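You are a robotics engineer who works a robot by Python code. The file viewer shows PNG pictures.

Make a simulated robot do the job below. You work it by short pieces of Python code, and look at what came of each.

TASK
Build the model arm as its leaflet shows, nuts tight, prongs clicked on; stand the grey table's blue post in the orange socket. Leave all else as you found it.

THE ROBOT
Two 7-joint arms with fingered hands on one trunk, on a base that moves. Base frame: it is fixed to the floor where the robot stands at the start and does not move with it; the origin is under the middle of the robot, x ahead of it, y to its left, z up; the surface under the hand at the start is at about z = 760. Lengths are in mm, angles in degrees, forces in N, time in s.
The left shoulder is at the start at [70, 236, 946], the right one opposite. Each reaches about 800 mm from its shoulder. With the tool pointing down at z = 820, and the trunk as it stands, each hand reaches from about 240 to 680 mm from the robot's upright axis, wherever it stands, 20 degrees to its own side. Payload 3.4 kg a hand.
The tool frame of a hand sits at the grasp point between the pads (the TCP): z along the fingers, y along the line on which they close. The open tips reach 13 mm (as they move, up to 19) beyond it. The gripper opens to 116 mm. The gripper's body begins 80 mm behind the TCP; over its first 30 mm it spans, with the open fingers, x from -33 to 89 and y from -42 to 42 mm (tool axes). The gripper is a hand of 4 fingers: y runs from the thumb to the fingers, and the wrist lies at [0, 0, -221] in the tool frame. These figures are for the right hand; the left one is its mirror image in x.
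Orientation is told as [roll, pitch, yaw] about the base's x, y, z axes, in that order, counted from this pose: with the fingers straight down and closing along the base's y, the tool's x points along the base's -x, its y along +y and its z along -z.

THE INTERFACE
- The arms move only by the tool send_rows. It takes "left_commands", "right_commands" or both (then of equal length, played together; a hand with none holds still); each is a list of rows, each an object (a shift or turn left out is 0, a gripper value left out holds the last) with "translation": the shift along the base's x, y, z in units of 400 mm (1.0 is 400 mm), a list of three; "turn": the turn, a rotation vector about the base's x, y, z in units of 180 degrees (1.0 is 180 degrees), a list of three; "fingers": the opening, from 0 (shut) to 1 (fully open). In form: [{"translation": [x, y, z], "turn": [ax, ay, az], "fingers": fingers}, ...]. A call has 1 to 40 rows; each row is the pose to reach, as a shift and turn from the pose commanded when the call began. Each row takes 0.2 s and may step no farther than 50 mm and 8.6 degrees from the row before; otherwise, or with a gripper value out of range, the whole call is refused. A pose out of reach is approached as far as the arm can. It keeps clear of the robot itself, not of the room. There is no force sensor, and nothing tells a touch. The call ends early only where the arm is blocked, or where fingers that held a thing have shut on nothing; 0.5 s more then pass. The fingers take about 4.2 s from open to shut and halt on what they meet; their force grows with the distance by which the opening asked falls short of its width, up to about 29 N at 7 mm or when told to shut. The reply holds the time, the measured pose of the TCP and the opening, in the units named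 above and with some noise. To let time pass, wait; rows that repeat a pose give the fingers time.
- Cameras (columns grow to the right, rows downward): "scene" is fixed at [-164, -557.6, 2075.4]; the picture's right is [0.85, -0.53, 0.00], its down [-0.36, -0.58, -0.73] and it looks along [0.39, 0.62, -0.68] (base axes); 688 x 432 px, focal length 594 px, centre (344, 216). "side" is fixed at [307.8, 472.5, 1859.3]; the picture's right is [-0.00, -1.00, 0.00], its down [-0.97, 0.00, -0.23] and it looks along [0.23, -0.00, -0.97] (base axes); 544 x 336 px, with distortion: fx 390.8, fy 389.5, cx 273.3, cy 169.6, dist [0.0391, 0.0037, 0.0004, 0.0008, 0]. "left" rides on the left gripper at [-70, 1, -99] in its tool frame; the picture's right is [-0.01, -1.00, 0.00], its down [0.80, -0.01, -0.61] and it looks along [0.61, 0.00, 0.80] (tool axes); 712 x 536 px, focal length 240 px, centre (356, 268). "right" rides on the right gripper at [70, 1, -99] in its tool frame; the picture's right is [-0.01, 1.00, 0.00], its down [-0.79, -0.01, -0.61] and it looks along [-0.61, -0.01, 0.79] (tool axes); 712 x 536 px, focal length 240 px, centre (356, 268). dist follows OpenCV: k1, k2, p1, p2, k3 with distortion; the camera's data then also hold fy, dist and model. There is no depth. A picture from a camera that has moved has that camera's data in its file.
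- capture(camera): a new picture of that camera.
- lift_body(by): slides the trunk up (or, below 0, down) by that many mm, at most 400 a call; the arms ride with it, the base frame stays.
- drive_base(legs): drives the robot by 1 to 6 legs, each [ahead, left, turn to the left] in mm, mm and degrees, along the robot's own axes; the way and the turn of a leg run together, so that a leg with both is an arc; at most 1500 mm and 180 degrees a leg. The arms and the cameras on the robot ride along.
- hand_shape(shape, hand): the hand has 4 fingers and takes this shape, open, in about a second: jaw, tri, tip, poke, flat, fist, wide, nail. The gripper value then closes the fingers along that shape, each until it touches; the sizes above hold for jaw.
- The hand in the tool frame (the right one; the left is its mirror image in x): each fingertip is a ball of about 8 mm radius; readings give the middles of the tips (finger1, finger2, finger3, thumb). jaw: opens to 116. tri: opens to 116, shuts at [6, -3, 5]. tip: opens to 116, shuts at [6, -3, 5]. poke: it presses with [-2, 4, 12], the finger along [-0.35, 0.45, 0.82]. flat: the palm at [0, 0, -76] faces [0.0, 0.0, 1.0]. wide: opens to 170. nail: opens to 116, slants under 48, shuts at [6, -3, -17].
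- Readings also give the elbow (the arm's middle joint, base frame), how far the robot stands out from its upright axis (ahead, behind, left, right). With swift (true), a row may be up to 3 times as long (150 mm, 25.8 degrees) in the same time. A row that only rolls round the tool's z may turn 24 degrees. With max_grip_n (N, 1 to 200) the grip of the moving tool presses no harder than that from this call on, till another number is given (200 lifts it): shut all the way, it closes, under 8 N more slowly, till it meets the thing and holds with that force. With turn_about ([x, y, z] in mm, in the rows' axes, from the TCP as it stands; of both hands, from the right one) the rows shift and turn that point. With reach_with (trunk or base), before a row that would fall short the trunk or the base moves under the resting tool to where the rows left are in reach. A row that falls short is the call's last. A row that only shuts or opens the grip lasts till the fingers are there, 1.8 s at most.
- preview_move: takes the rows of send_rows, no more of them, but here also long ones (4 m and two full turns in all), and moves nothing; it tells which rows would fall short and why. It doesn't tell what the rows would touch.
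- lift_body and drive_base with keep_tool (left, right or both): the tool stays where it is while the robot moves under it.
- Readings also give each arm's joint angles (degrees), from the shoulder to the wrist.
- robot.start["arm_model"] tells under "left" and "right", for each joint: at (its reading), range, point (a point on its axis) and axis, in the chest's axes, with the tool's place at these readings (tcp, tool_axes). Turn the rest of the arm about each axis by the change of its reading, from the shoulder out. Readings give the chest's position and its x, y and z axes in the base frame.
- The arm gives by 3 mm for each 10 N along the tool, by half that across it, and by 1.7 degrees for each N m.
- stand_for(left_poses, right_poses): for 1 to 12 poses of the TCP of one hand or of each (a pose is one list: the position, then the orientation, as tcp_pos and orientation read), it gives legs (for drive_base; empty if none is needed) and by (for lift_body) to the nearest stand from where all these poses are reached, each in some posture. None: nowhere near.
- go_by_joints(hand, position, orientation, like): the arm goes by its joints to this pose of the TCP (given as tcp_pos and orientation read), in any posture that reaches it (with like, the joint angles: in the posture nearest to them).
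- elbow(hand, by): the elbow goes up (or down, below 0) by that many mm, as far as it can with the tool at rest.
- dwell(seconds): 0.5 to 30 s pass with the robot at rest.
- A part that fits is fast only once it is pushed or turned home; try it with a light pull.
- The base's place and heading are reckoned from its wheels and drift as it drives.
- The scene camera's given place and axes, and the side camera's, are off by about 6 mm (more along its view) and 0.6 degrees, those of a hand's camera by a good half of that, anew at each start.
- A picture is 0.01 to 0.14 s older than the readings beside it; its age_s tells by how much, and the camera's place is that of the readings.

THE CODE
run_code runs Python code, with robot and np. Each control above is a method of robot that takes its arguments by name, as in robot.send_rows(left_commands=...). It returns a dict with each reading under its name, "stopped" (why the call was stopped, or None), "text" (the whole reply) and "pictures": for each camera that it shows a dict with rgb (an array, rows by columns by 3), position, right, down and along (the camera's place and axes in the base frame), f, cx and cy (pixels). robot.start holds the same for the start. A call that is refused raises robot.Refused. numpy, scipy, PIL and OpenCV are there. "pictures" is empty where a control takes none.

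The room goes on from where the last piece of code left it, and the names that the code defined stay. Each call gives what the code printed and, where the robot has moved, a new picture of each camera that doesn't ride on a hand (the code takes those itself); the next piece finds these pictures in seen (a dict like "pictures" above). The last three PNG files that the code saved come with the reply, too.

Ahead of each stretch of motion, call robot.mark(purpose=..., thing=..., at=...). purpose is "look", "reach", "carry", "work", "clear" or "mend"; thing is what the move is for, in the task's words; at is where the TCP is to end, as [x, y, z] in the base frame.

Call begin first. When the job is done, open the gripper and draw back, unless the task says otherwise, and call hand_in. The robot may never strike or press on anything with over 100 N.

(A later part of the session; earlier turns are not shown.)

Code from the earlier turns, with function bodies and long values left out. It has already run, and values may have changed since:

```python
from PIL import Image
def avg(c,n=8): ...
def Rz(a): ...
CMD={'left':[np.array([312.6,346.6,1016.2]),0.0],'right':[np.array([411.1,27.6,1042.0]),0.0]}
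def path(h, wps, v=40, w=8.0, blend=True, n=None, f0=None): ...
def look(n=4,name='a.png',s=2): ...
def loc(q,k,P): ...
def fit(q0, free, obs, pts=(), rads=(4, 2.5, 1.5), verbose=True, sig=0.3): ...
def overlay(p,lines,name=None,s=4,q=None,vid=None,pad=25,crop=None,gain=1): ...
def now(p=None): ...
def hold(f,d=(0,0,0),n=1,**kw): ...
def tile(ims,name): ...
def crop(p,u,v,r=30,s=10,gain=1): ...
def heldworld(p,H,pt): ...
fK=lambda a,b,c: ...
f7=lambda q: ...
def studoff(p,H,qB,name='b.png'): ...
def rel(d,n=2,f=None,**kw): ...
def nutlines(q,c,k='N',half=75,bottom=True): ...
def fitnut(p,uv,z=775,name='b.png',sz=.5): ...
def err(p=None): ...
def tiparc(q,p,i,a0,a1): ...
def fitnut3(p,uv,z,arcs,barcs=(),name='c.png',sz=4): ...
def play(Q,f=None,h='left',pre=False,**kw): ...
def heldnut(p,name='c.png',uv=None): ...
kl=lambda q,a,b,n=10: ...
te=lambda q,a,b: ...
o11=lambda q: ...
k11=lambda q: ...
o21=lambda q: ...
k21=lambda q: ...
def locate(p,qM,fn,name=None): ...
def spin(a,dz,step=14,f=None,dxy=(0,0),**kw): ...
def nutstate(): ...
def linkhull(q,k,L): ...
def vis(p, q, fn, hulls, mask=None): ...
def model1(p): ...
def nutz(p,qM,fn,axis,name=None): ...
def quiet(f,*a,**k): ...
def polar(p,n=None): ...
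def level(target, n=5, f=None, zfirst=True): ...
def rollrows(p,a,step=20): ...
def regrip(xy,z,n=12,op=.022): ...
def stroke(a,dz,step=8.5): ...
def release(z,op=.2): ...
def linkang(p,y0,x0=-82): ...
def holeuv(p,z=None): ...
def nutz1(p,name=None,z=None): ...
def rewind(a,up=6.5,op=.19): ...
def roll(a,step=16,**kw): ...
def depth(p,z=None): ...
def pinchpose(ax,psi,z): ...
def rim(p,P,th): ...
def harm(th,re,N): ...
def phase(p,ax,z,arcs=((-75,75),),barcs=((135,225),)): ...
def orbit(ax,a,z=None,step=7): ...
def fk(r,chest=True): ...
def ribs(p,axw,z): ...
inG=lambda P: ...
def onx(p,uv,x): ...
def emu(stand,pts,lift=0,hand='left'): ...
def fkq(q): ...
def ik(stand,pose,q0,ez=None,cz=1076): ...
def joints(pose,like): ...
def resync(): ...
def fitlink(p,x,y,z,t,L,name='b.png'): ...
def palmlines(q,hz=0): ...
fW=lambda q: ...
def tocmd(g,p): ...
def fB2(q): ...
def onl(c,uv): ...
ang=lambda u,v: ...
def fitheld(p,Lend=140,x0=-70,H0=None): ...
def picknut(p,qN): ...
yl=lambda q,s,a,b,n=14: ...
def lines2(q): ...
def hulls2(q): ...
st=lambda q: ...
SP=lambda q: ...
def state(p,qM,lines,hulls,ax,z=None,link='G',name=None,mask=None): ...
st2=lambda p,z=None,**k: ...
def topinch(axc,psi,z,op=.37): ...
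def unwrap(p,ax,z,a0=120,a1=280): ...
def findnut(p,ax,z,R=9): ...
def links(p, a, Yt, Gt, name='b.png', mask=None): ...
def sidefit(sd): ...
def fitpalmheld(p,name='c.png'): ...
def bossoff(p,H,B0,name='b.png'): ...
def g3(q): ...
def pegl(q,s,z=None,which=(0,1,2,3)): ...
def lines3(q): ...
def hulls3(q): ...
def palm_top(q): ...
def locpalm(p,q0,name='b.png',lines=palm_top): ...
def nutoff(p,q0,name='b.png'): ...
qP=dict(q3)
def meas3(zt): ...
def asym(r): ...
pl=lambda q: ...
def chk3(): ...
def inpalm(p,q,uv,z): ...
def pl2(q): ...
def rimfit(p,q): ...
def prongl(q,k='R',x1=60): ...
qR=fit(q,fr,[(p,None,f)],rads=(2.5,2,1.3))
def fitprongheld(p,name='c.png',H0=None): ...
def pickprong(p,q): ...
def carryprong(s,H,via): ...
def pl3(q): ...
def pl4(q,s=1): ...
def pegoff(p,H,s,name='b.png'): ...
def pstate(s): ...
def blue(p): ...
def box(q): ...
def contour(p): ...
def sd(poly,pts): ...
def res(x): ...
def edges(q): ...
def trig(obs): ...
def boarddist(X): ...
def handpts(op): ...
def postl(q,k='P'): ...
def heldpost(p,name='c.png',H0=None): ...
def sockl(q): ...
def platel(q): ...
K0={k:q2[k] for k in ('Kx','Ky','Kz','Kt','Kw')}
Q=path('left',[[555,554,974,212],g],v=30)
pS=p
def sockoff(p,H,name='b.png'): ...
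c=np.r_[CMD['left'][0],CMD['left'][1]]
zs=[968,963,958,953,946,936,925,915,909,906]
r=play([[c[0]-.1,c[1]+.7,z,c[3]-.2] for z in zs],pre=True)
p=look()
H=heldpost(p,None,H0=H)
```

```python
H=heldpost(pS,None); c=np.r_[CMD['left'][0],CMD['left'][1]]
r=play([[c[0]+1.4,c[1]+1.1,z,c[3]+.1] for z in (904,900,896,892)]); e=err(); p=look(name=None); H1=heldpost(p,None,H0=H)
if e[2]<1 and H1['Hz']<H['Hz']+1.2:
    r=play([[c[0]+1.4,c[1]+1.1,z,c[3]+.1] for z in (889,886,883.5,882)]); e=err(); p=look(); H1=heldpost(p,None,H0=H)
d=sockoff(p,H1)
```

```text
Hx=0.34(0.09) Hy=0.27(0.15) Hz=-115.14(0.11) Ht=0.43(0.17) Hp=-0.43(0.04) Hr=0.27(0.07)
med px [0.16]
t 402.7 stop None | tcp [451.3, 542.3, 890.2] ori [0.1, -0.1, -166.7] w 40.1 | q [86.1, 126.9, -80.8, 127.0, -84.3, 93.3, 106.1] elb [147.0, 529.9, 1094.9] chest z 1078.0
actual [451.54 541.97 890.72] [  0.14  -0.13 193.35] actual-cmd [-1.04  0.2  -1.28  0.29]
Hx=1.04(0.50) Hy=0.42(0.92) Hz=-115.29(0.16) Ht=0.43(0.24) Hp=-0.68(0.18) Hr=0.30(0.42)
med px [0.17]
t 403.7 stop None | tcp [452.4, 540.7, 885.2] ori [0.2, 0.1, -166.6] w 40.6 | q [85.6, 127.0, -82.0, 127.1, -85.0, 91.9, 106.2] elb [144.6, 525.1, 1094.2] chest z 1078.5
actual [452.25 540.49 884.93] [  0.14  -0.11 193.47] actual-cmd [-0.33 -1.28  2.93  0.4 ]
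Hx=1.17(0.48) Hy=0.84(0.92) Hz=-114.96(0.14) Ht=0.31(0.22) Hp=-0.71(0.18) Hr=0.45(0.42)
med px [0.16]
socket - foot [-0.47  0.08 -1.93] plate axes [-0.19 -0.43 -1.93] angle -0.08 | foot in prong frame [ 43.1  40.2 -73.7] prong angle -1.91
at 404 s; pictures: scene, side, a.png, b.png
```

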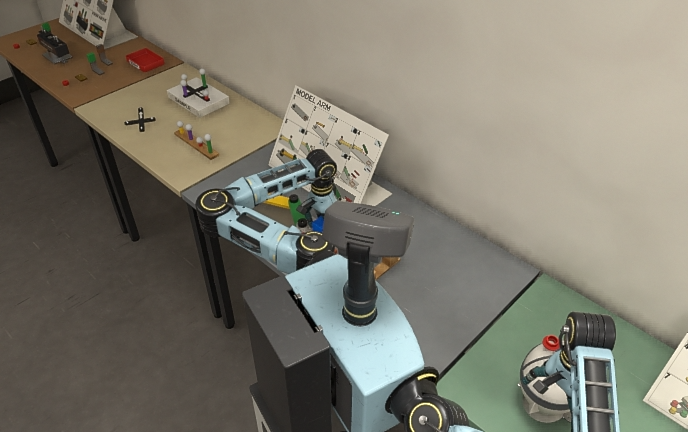

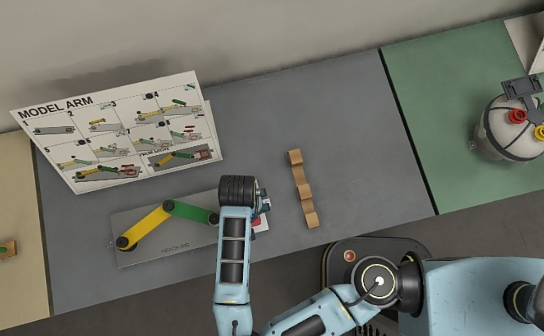

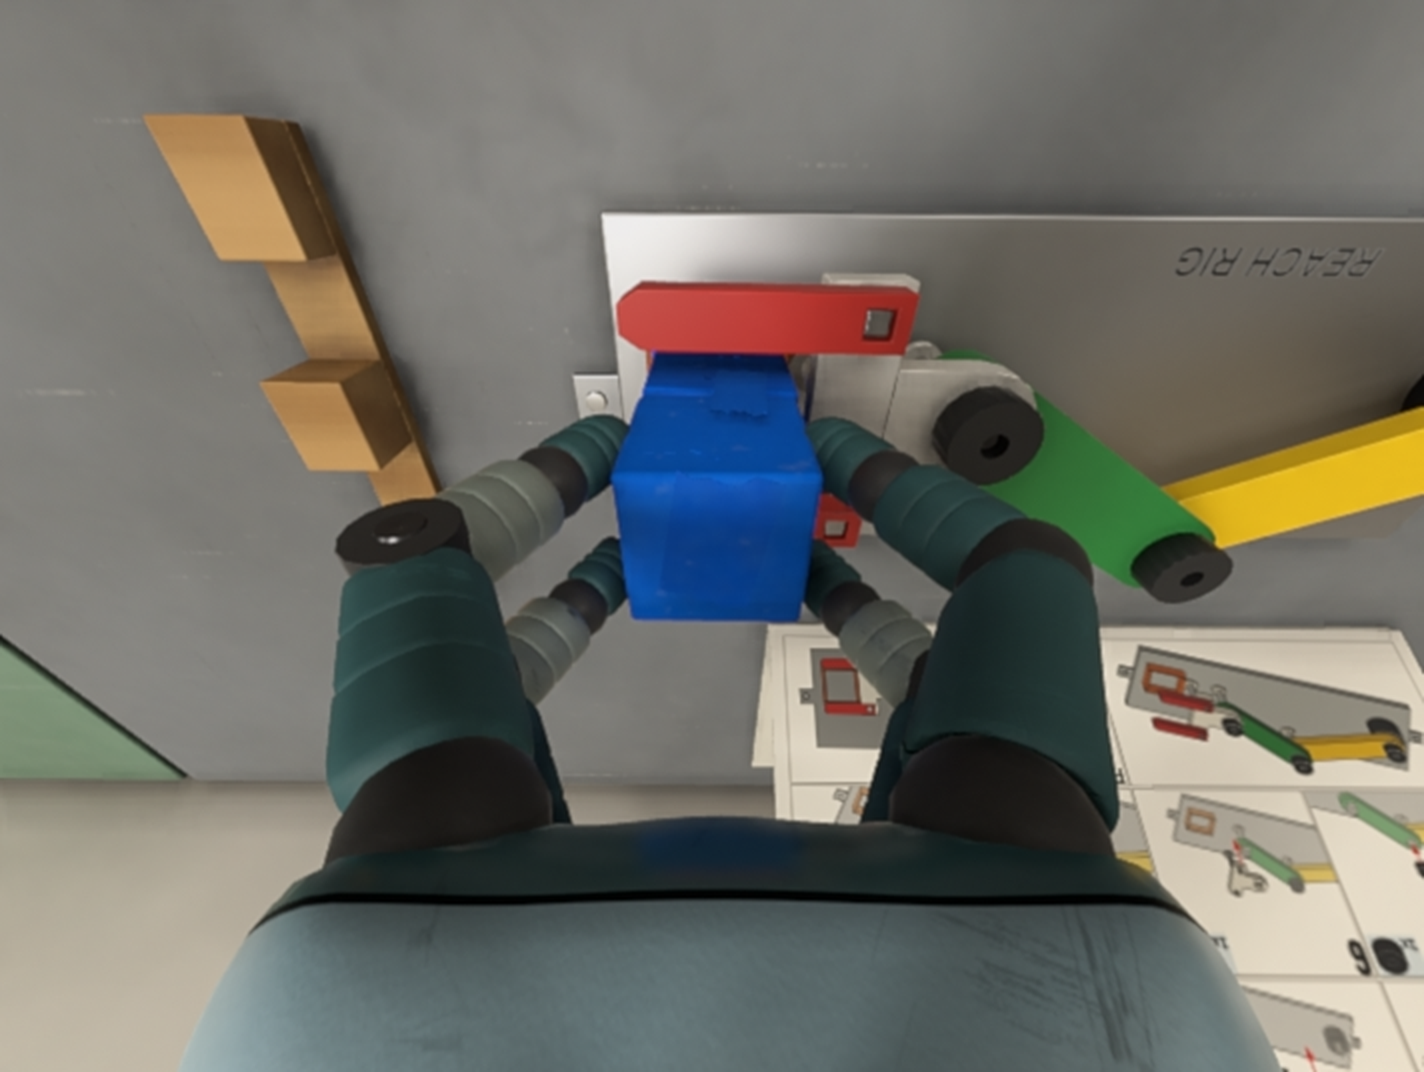

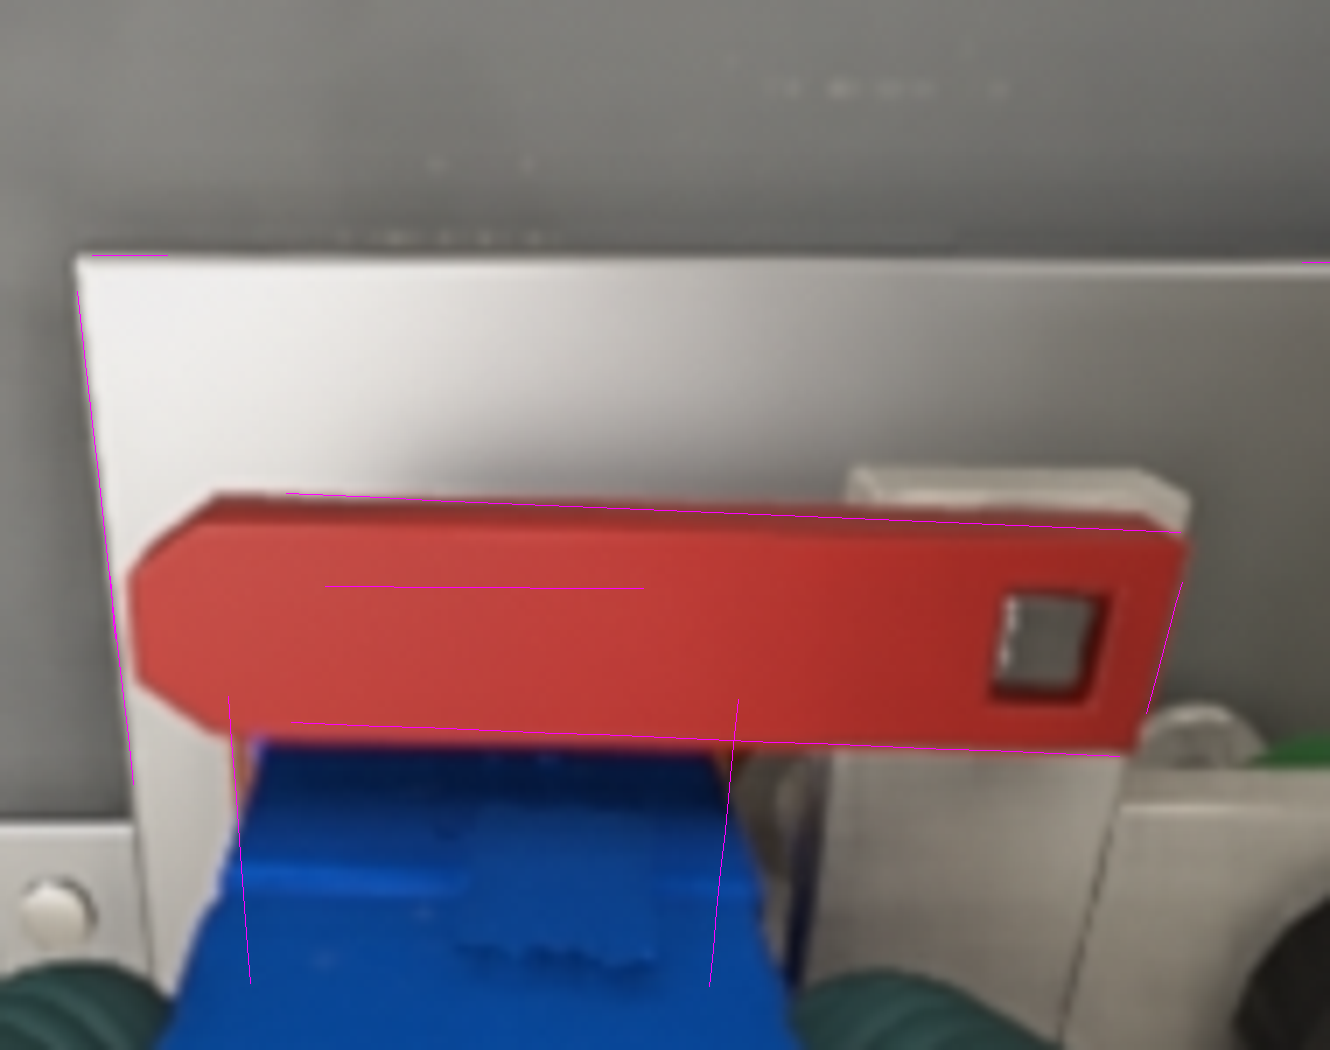

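```python
robot.mark(purpose="clear",thing="blue post",at=[330,590,960])
r=hold(.58,d=(0,-.6,2.5),max_grip_n=200); print(r['left_fingertips'])
c=np.r_[CMD['left'][0],CMD['left'][1]]
if r['left_grip_width']<56: r=hold(.58)
Q=np.r_[[c+[0,0,5,0]],path('left',[[c[0],c[1],960,c[3]],[330,590,960,c[3]]],v=32)]; print(Q[:,:3].round().tolist())
r=play(Q,f=.7,pre=True); e=err(); p=look()
sF=avg('side',10); tile([crop(sF,195,200,100,6,1.)],'b.png')
```

```text
t 404.4 stop None | tcp [451.1, 539.5, 883.5] ori [0.2, 0.0, -166.6] w 50.9 | q [85.5, 127.1, -82.0, 127.3, -84.9, 91.9, 106.2] elb [145.4, 526.1, 1092.4] chest z 1078.2
[[-19.5, 32.5, 3.1], [19.5, 33.0, 4.6], [18.2, -32.5, 4.3], [-18.4, -34.1, 3.7]]
t 404.8 stop None | tcp [451.0, 539.5, 883.6] ori [0.2, 0.0, -166.6] w 66.4 | q [85.5, 127.1, -82.0, 127.3, -84.9, 91.9, 106.2] elb [141.9, 527.4, 1094.3] chest z 1078.3
[[453.0, 541.0, 890.0], [453.0, 541.0, 897.0], [453.0, 541.0, 921.0], [445.0, 544.0, 948.0], [419.0, 554.0, 959.0], [391.0, 566.0, 960.0], [363.0, 577.0, 960.0], [341.0, 586.0, 960.0], [330.0, 590.0, 960.0]]
t 407.8 stop None | tcp [329.5, 590.1, 960.0] ori [0.0, 0.0, -166.8] w 80.3 | q [93.8, 146.5, -69.9, 123.5, -80.0, 110.3, 83.9] elb [72.5, 467.7, 1073.8] chest z 1076.1
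actual [329.85 590.11 960.1 ] [ -0.06  -0.09 193.3 ] actual-cmd [-0.15  0.11  0.1   0.24]
at 408 s; pictures: scene, side, a.png, b.png
```

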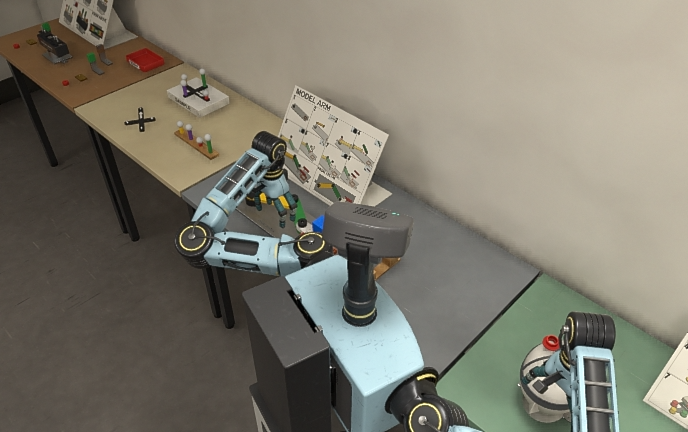

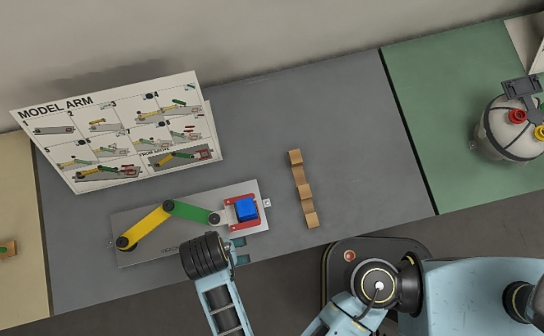

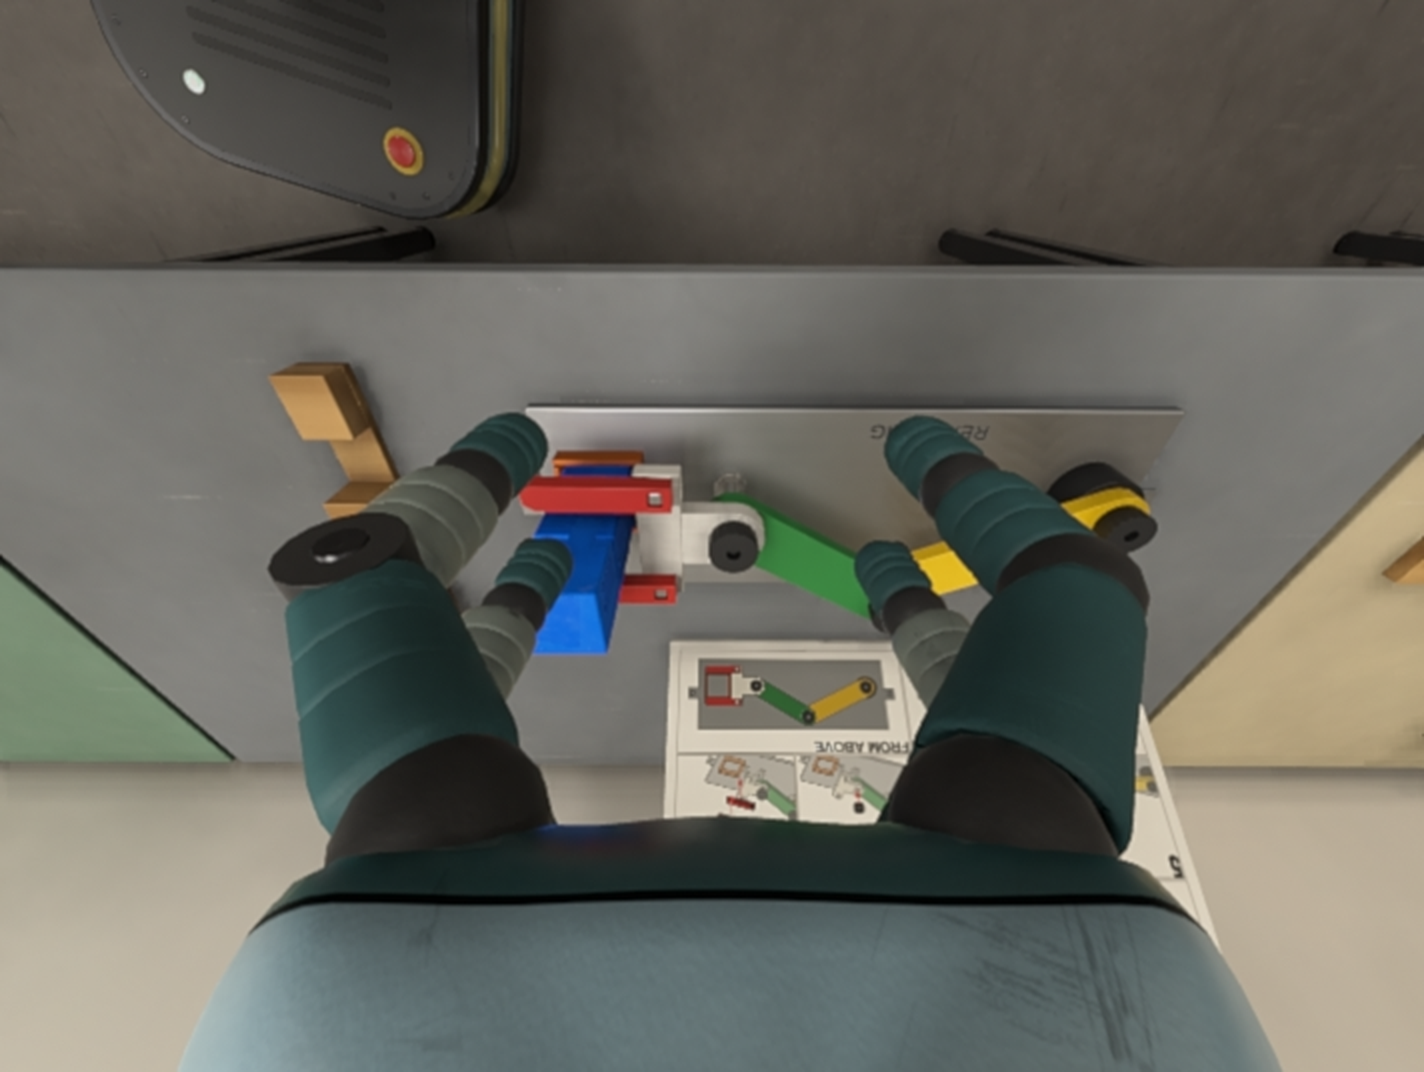

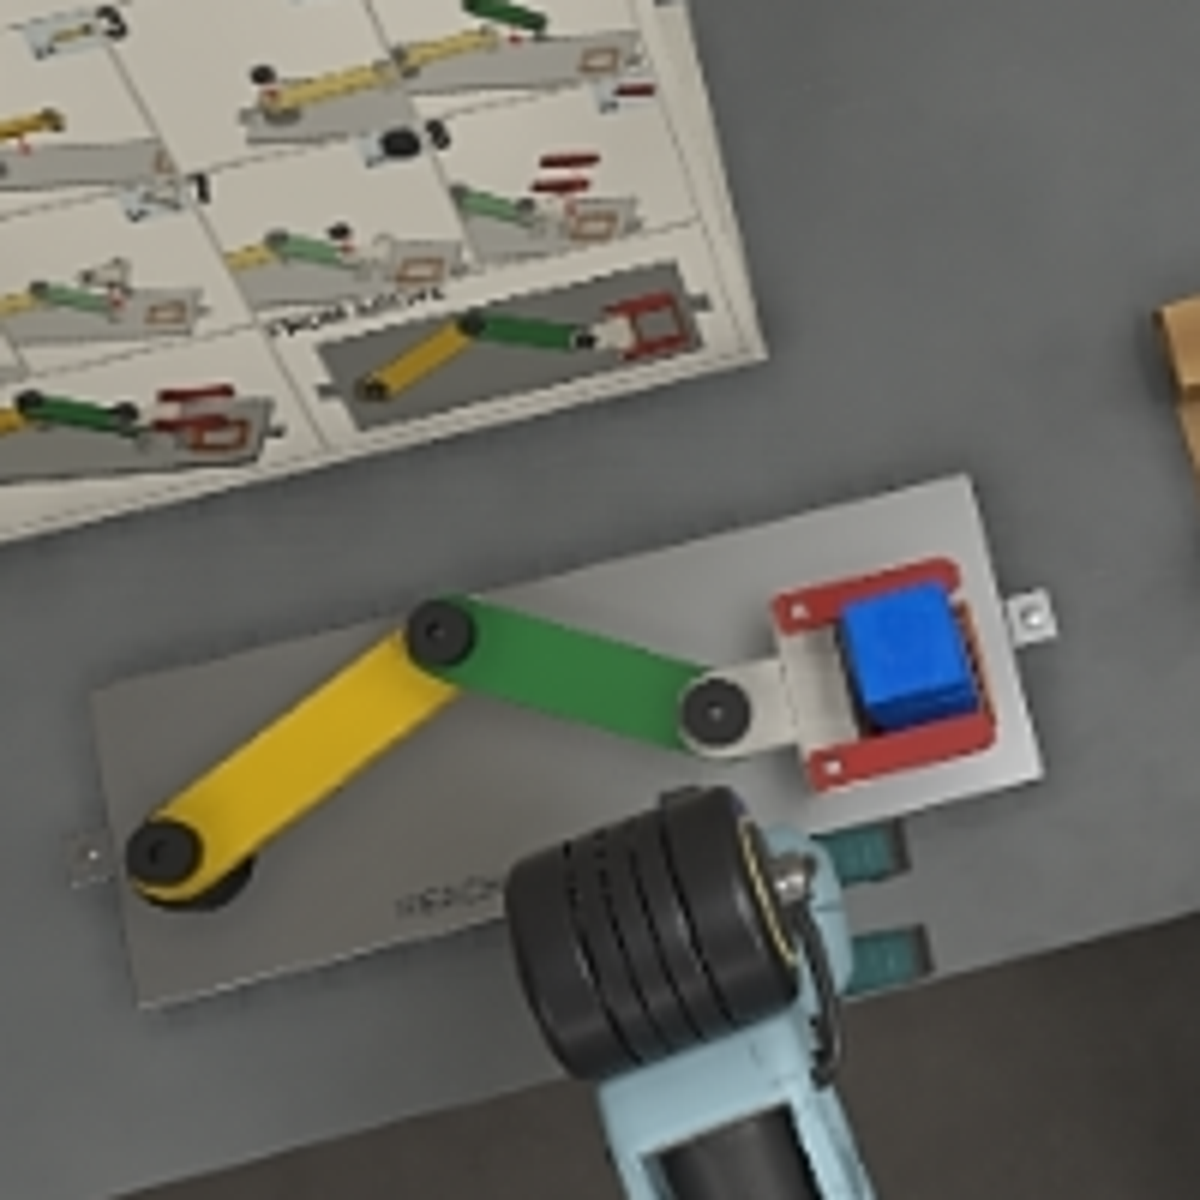

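```python
S0p=robot.start['pictures']; sc=avg('scene',6)
Image.fromarray(np.concatenate([S0p['scene']['rgb'],sc['rgb']],0)).resize((1032,1296),Image.BICUBIC).save('a.png')
Image.fromarray(np.concatenate([S0p['side']['rgb'],sF['rgb']],0)).resize((1088,1344),Image.BICUBIC).save('b.png')
tile([crop(p,320,270,70,8,1.2)],'c.png')
```

```text
at 408 s; pictures: a.png, b.png, c.png
```

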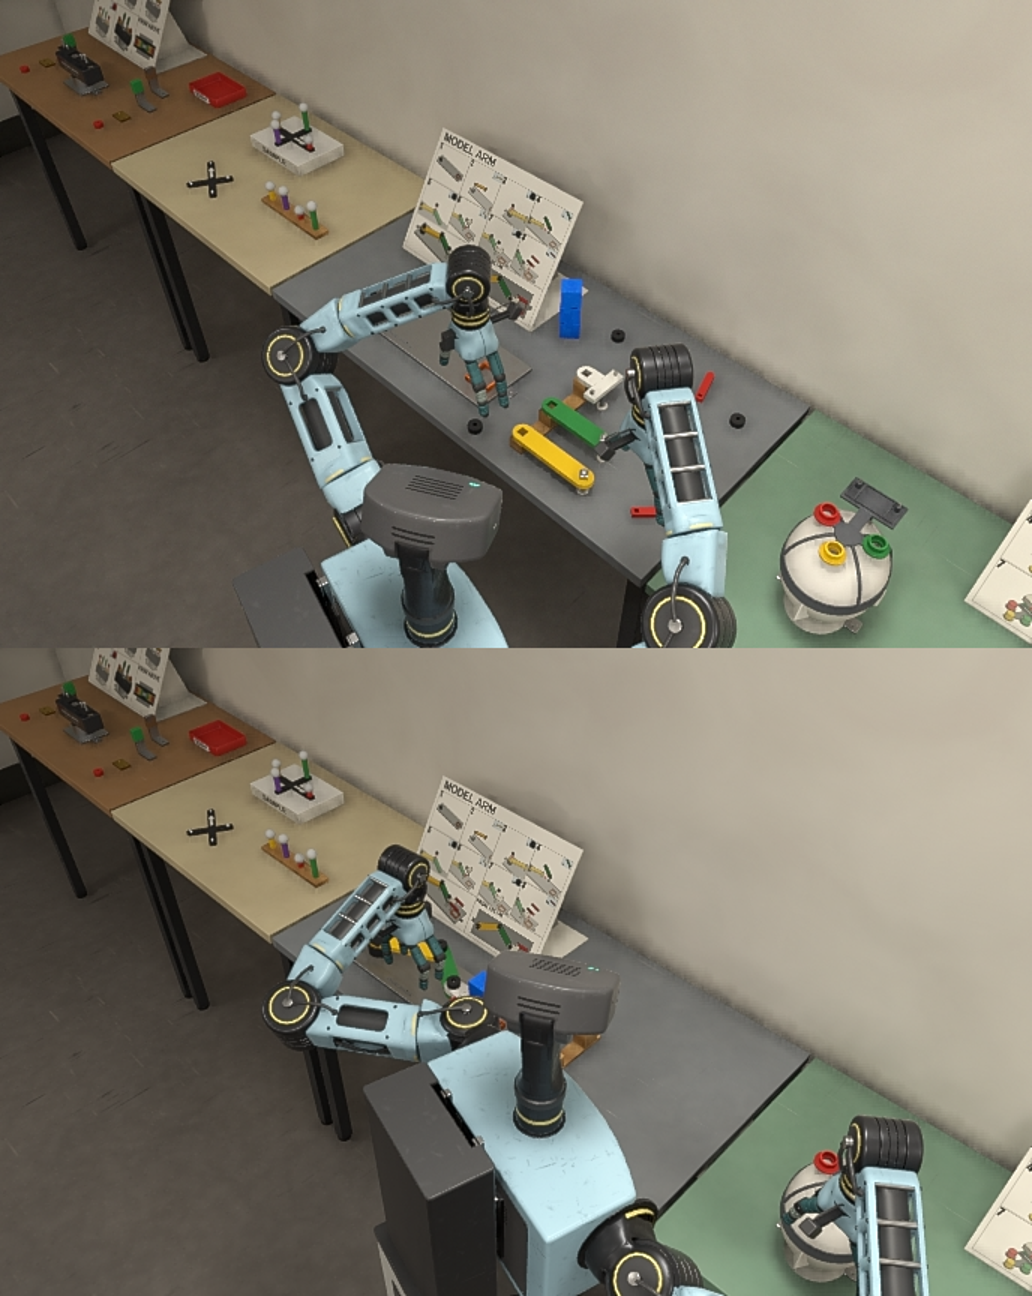

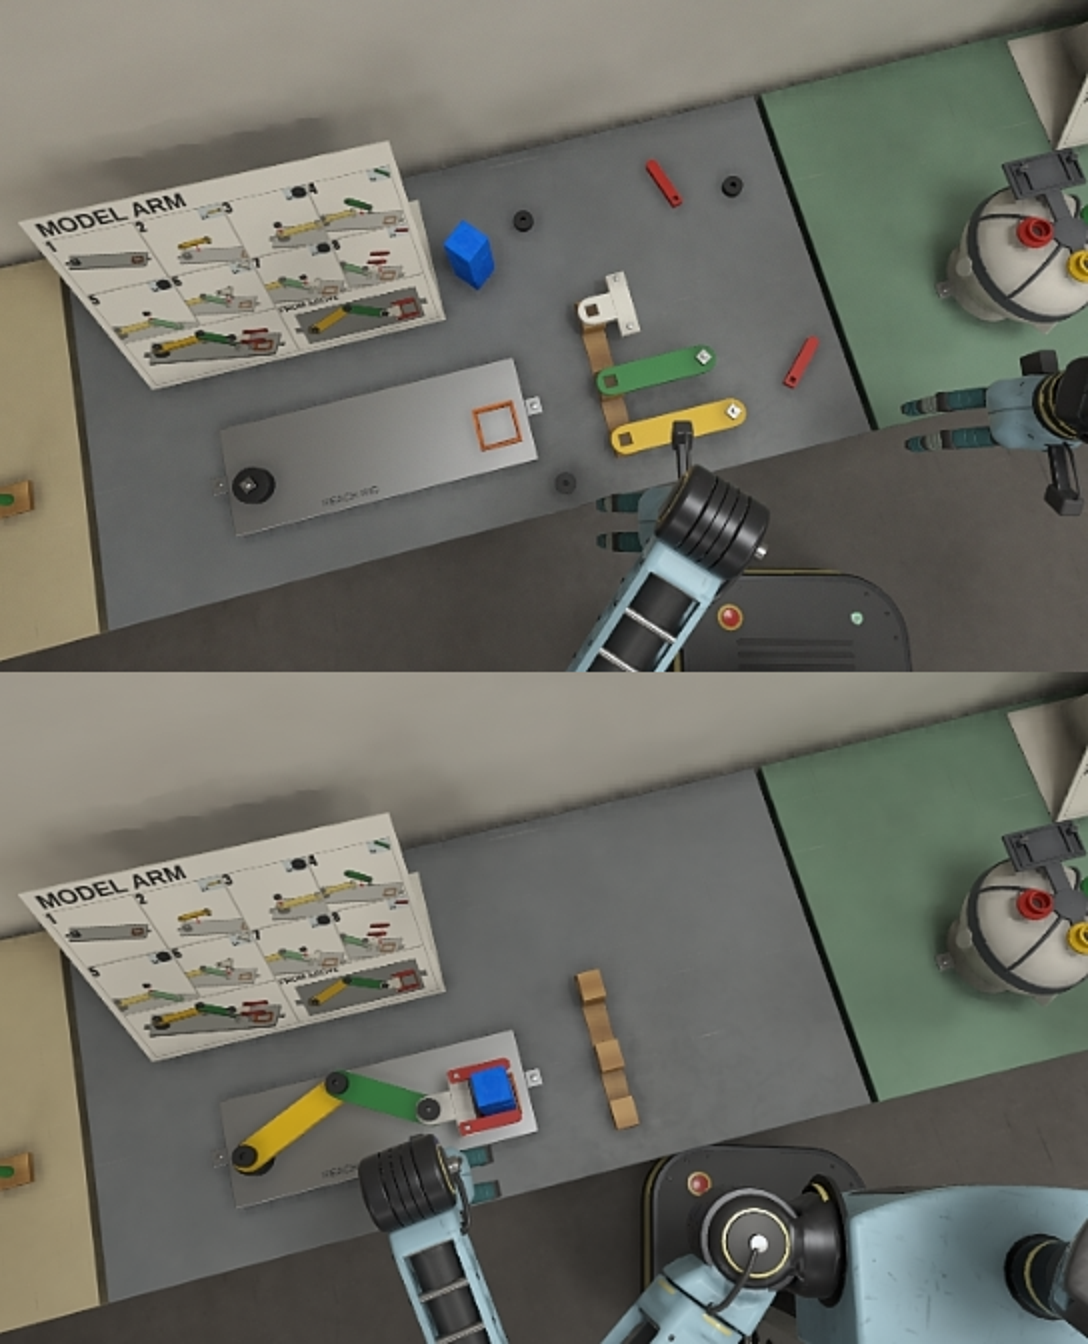

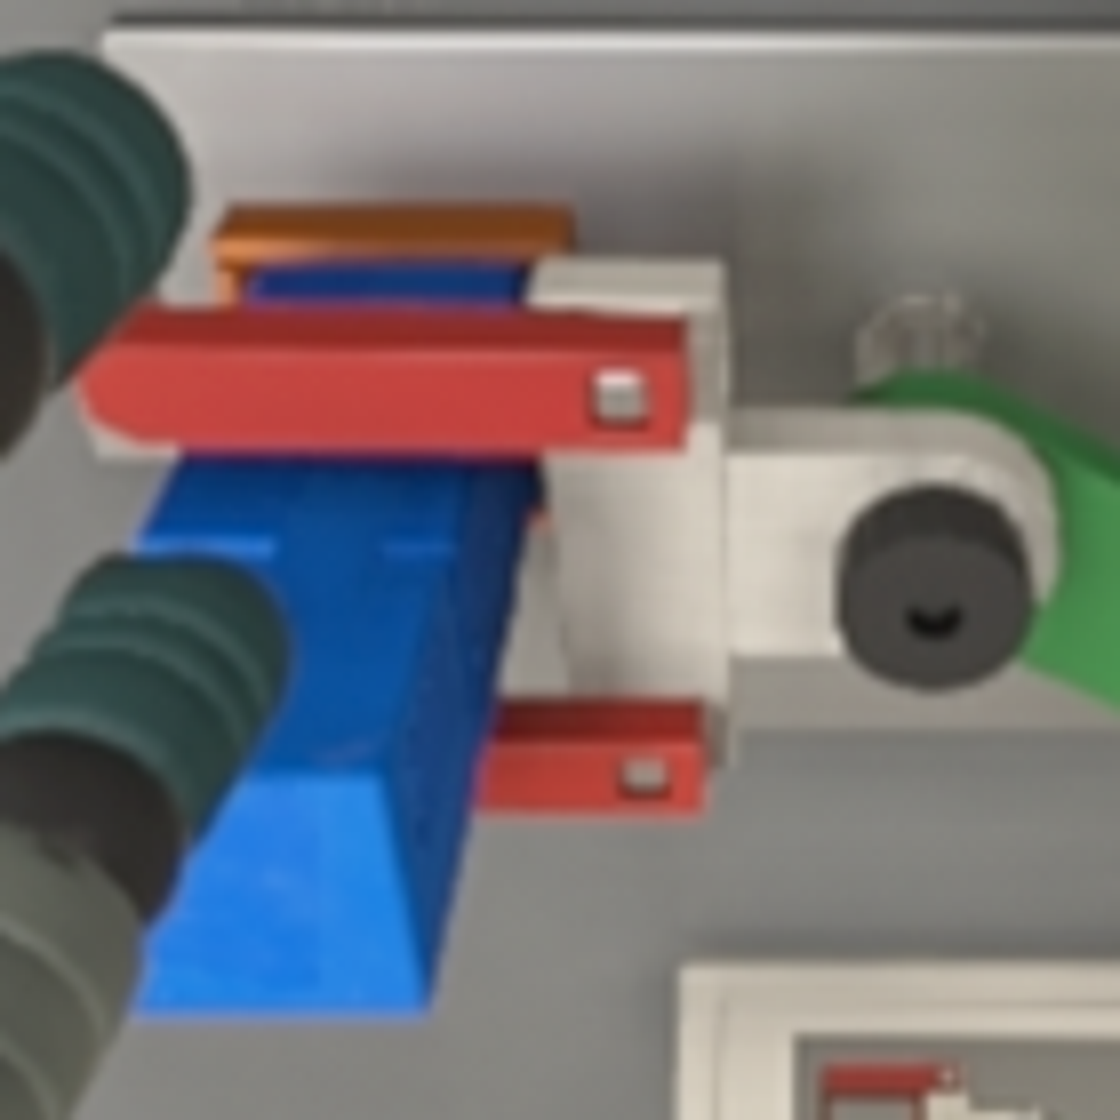

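Request:
hand_in()

```text
Handed in.
```

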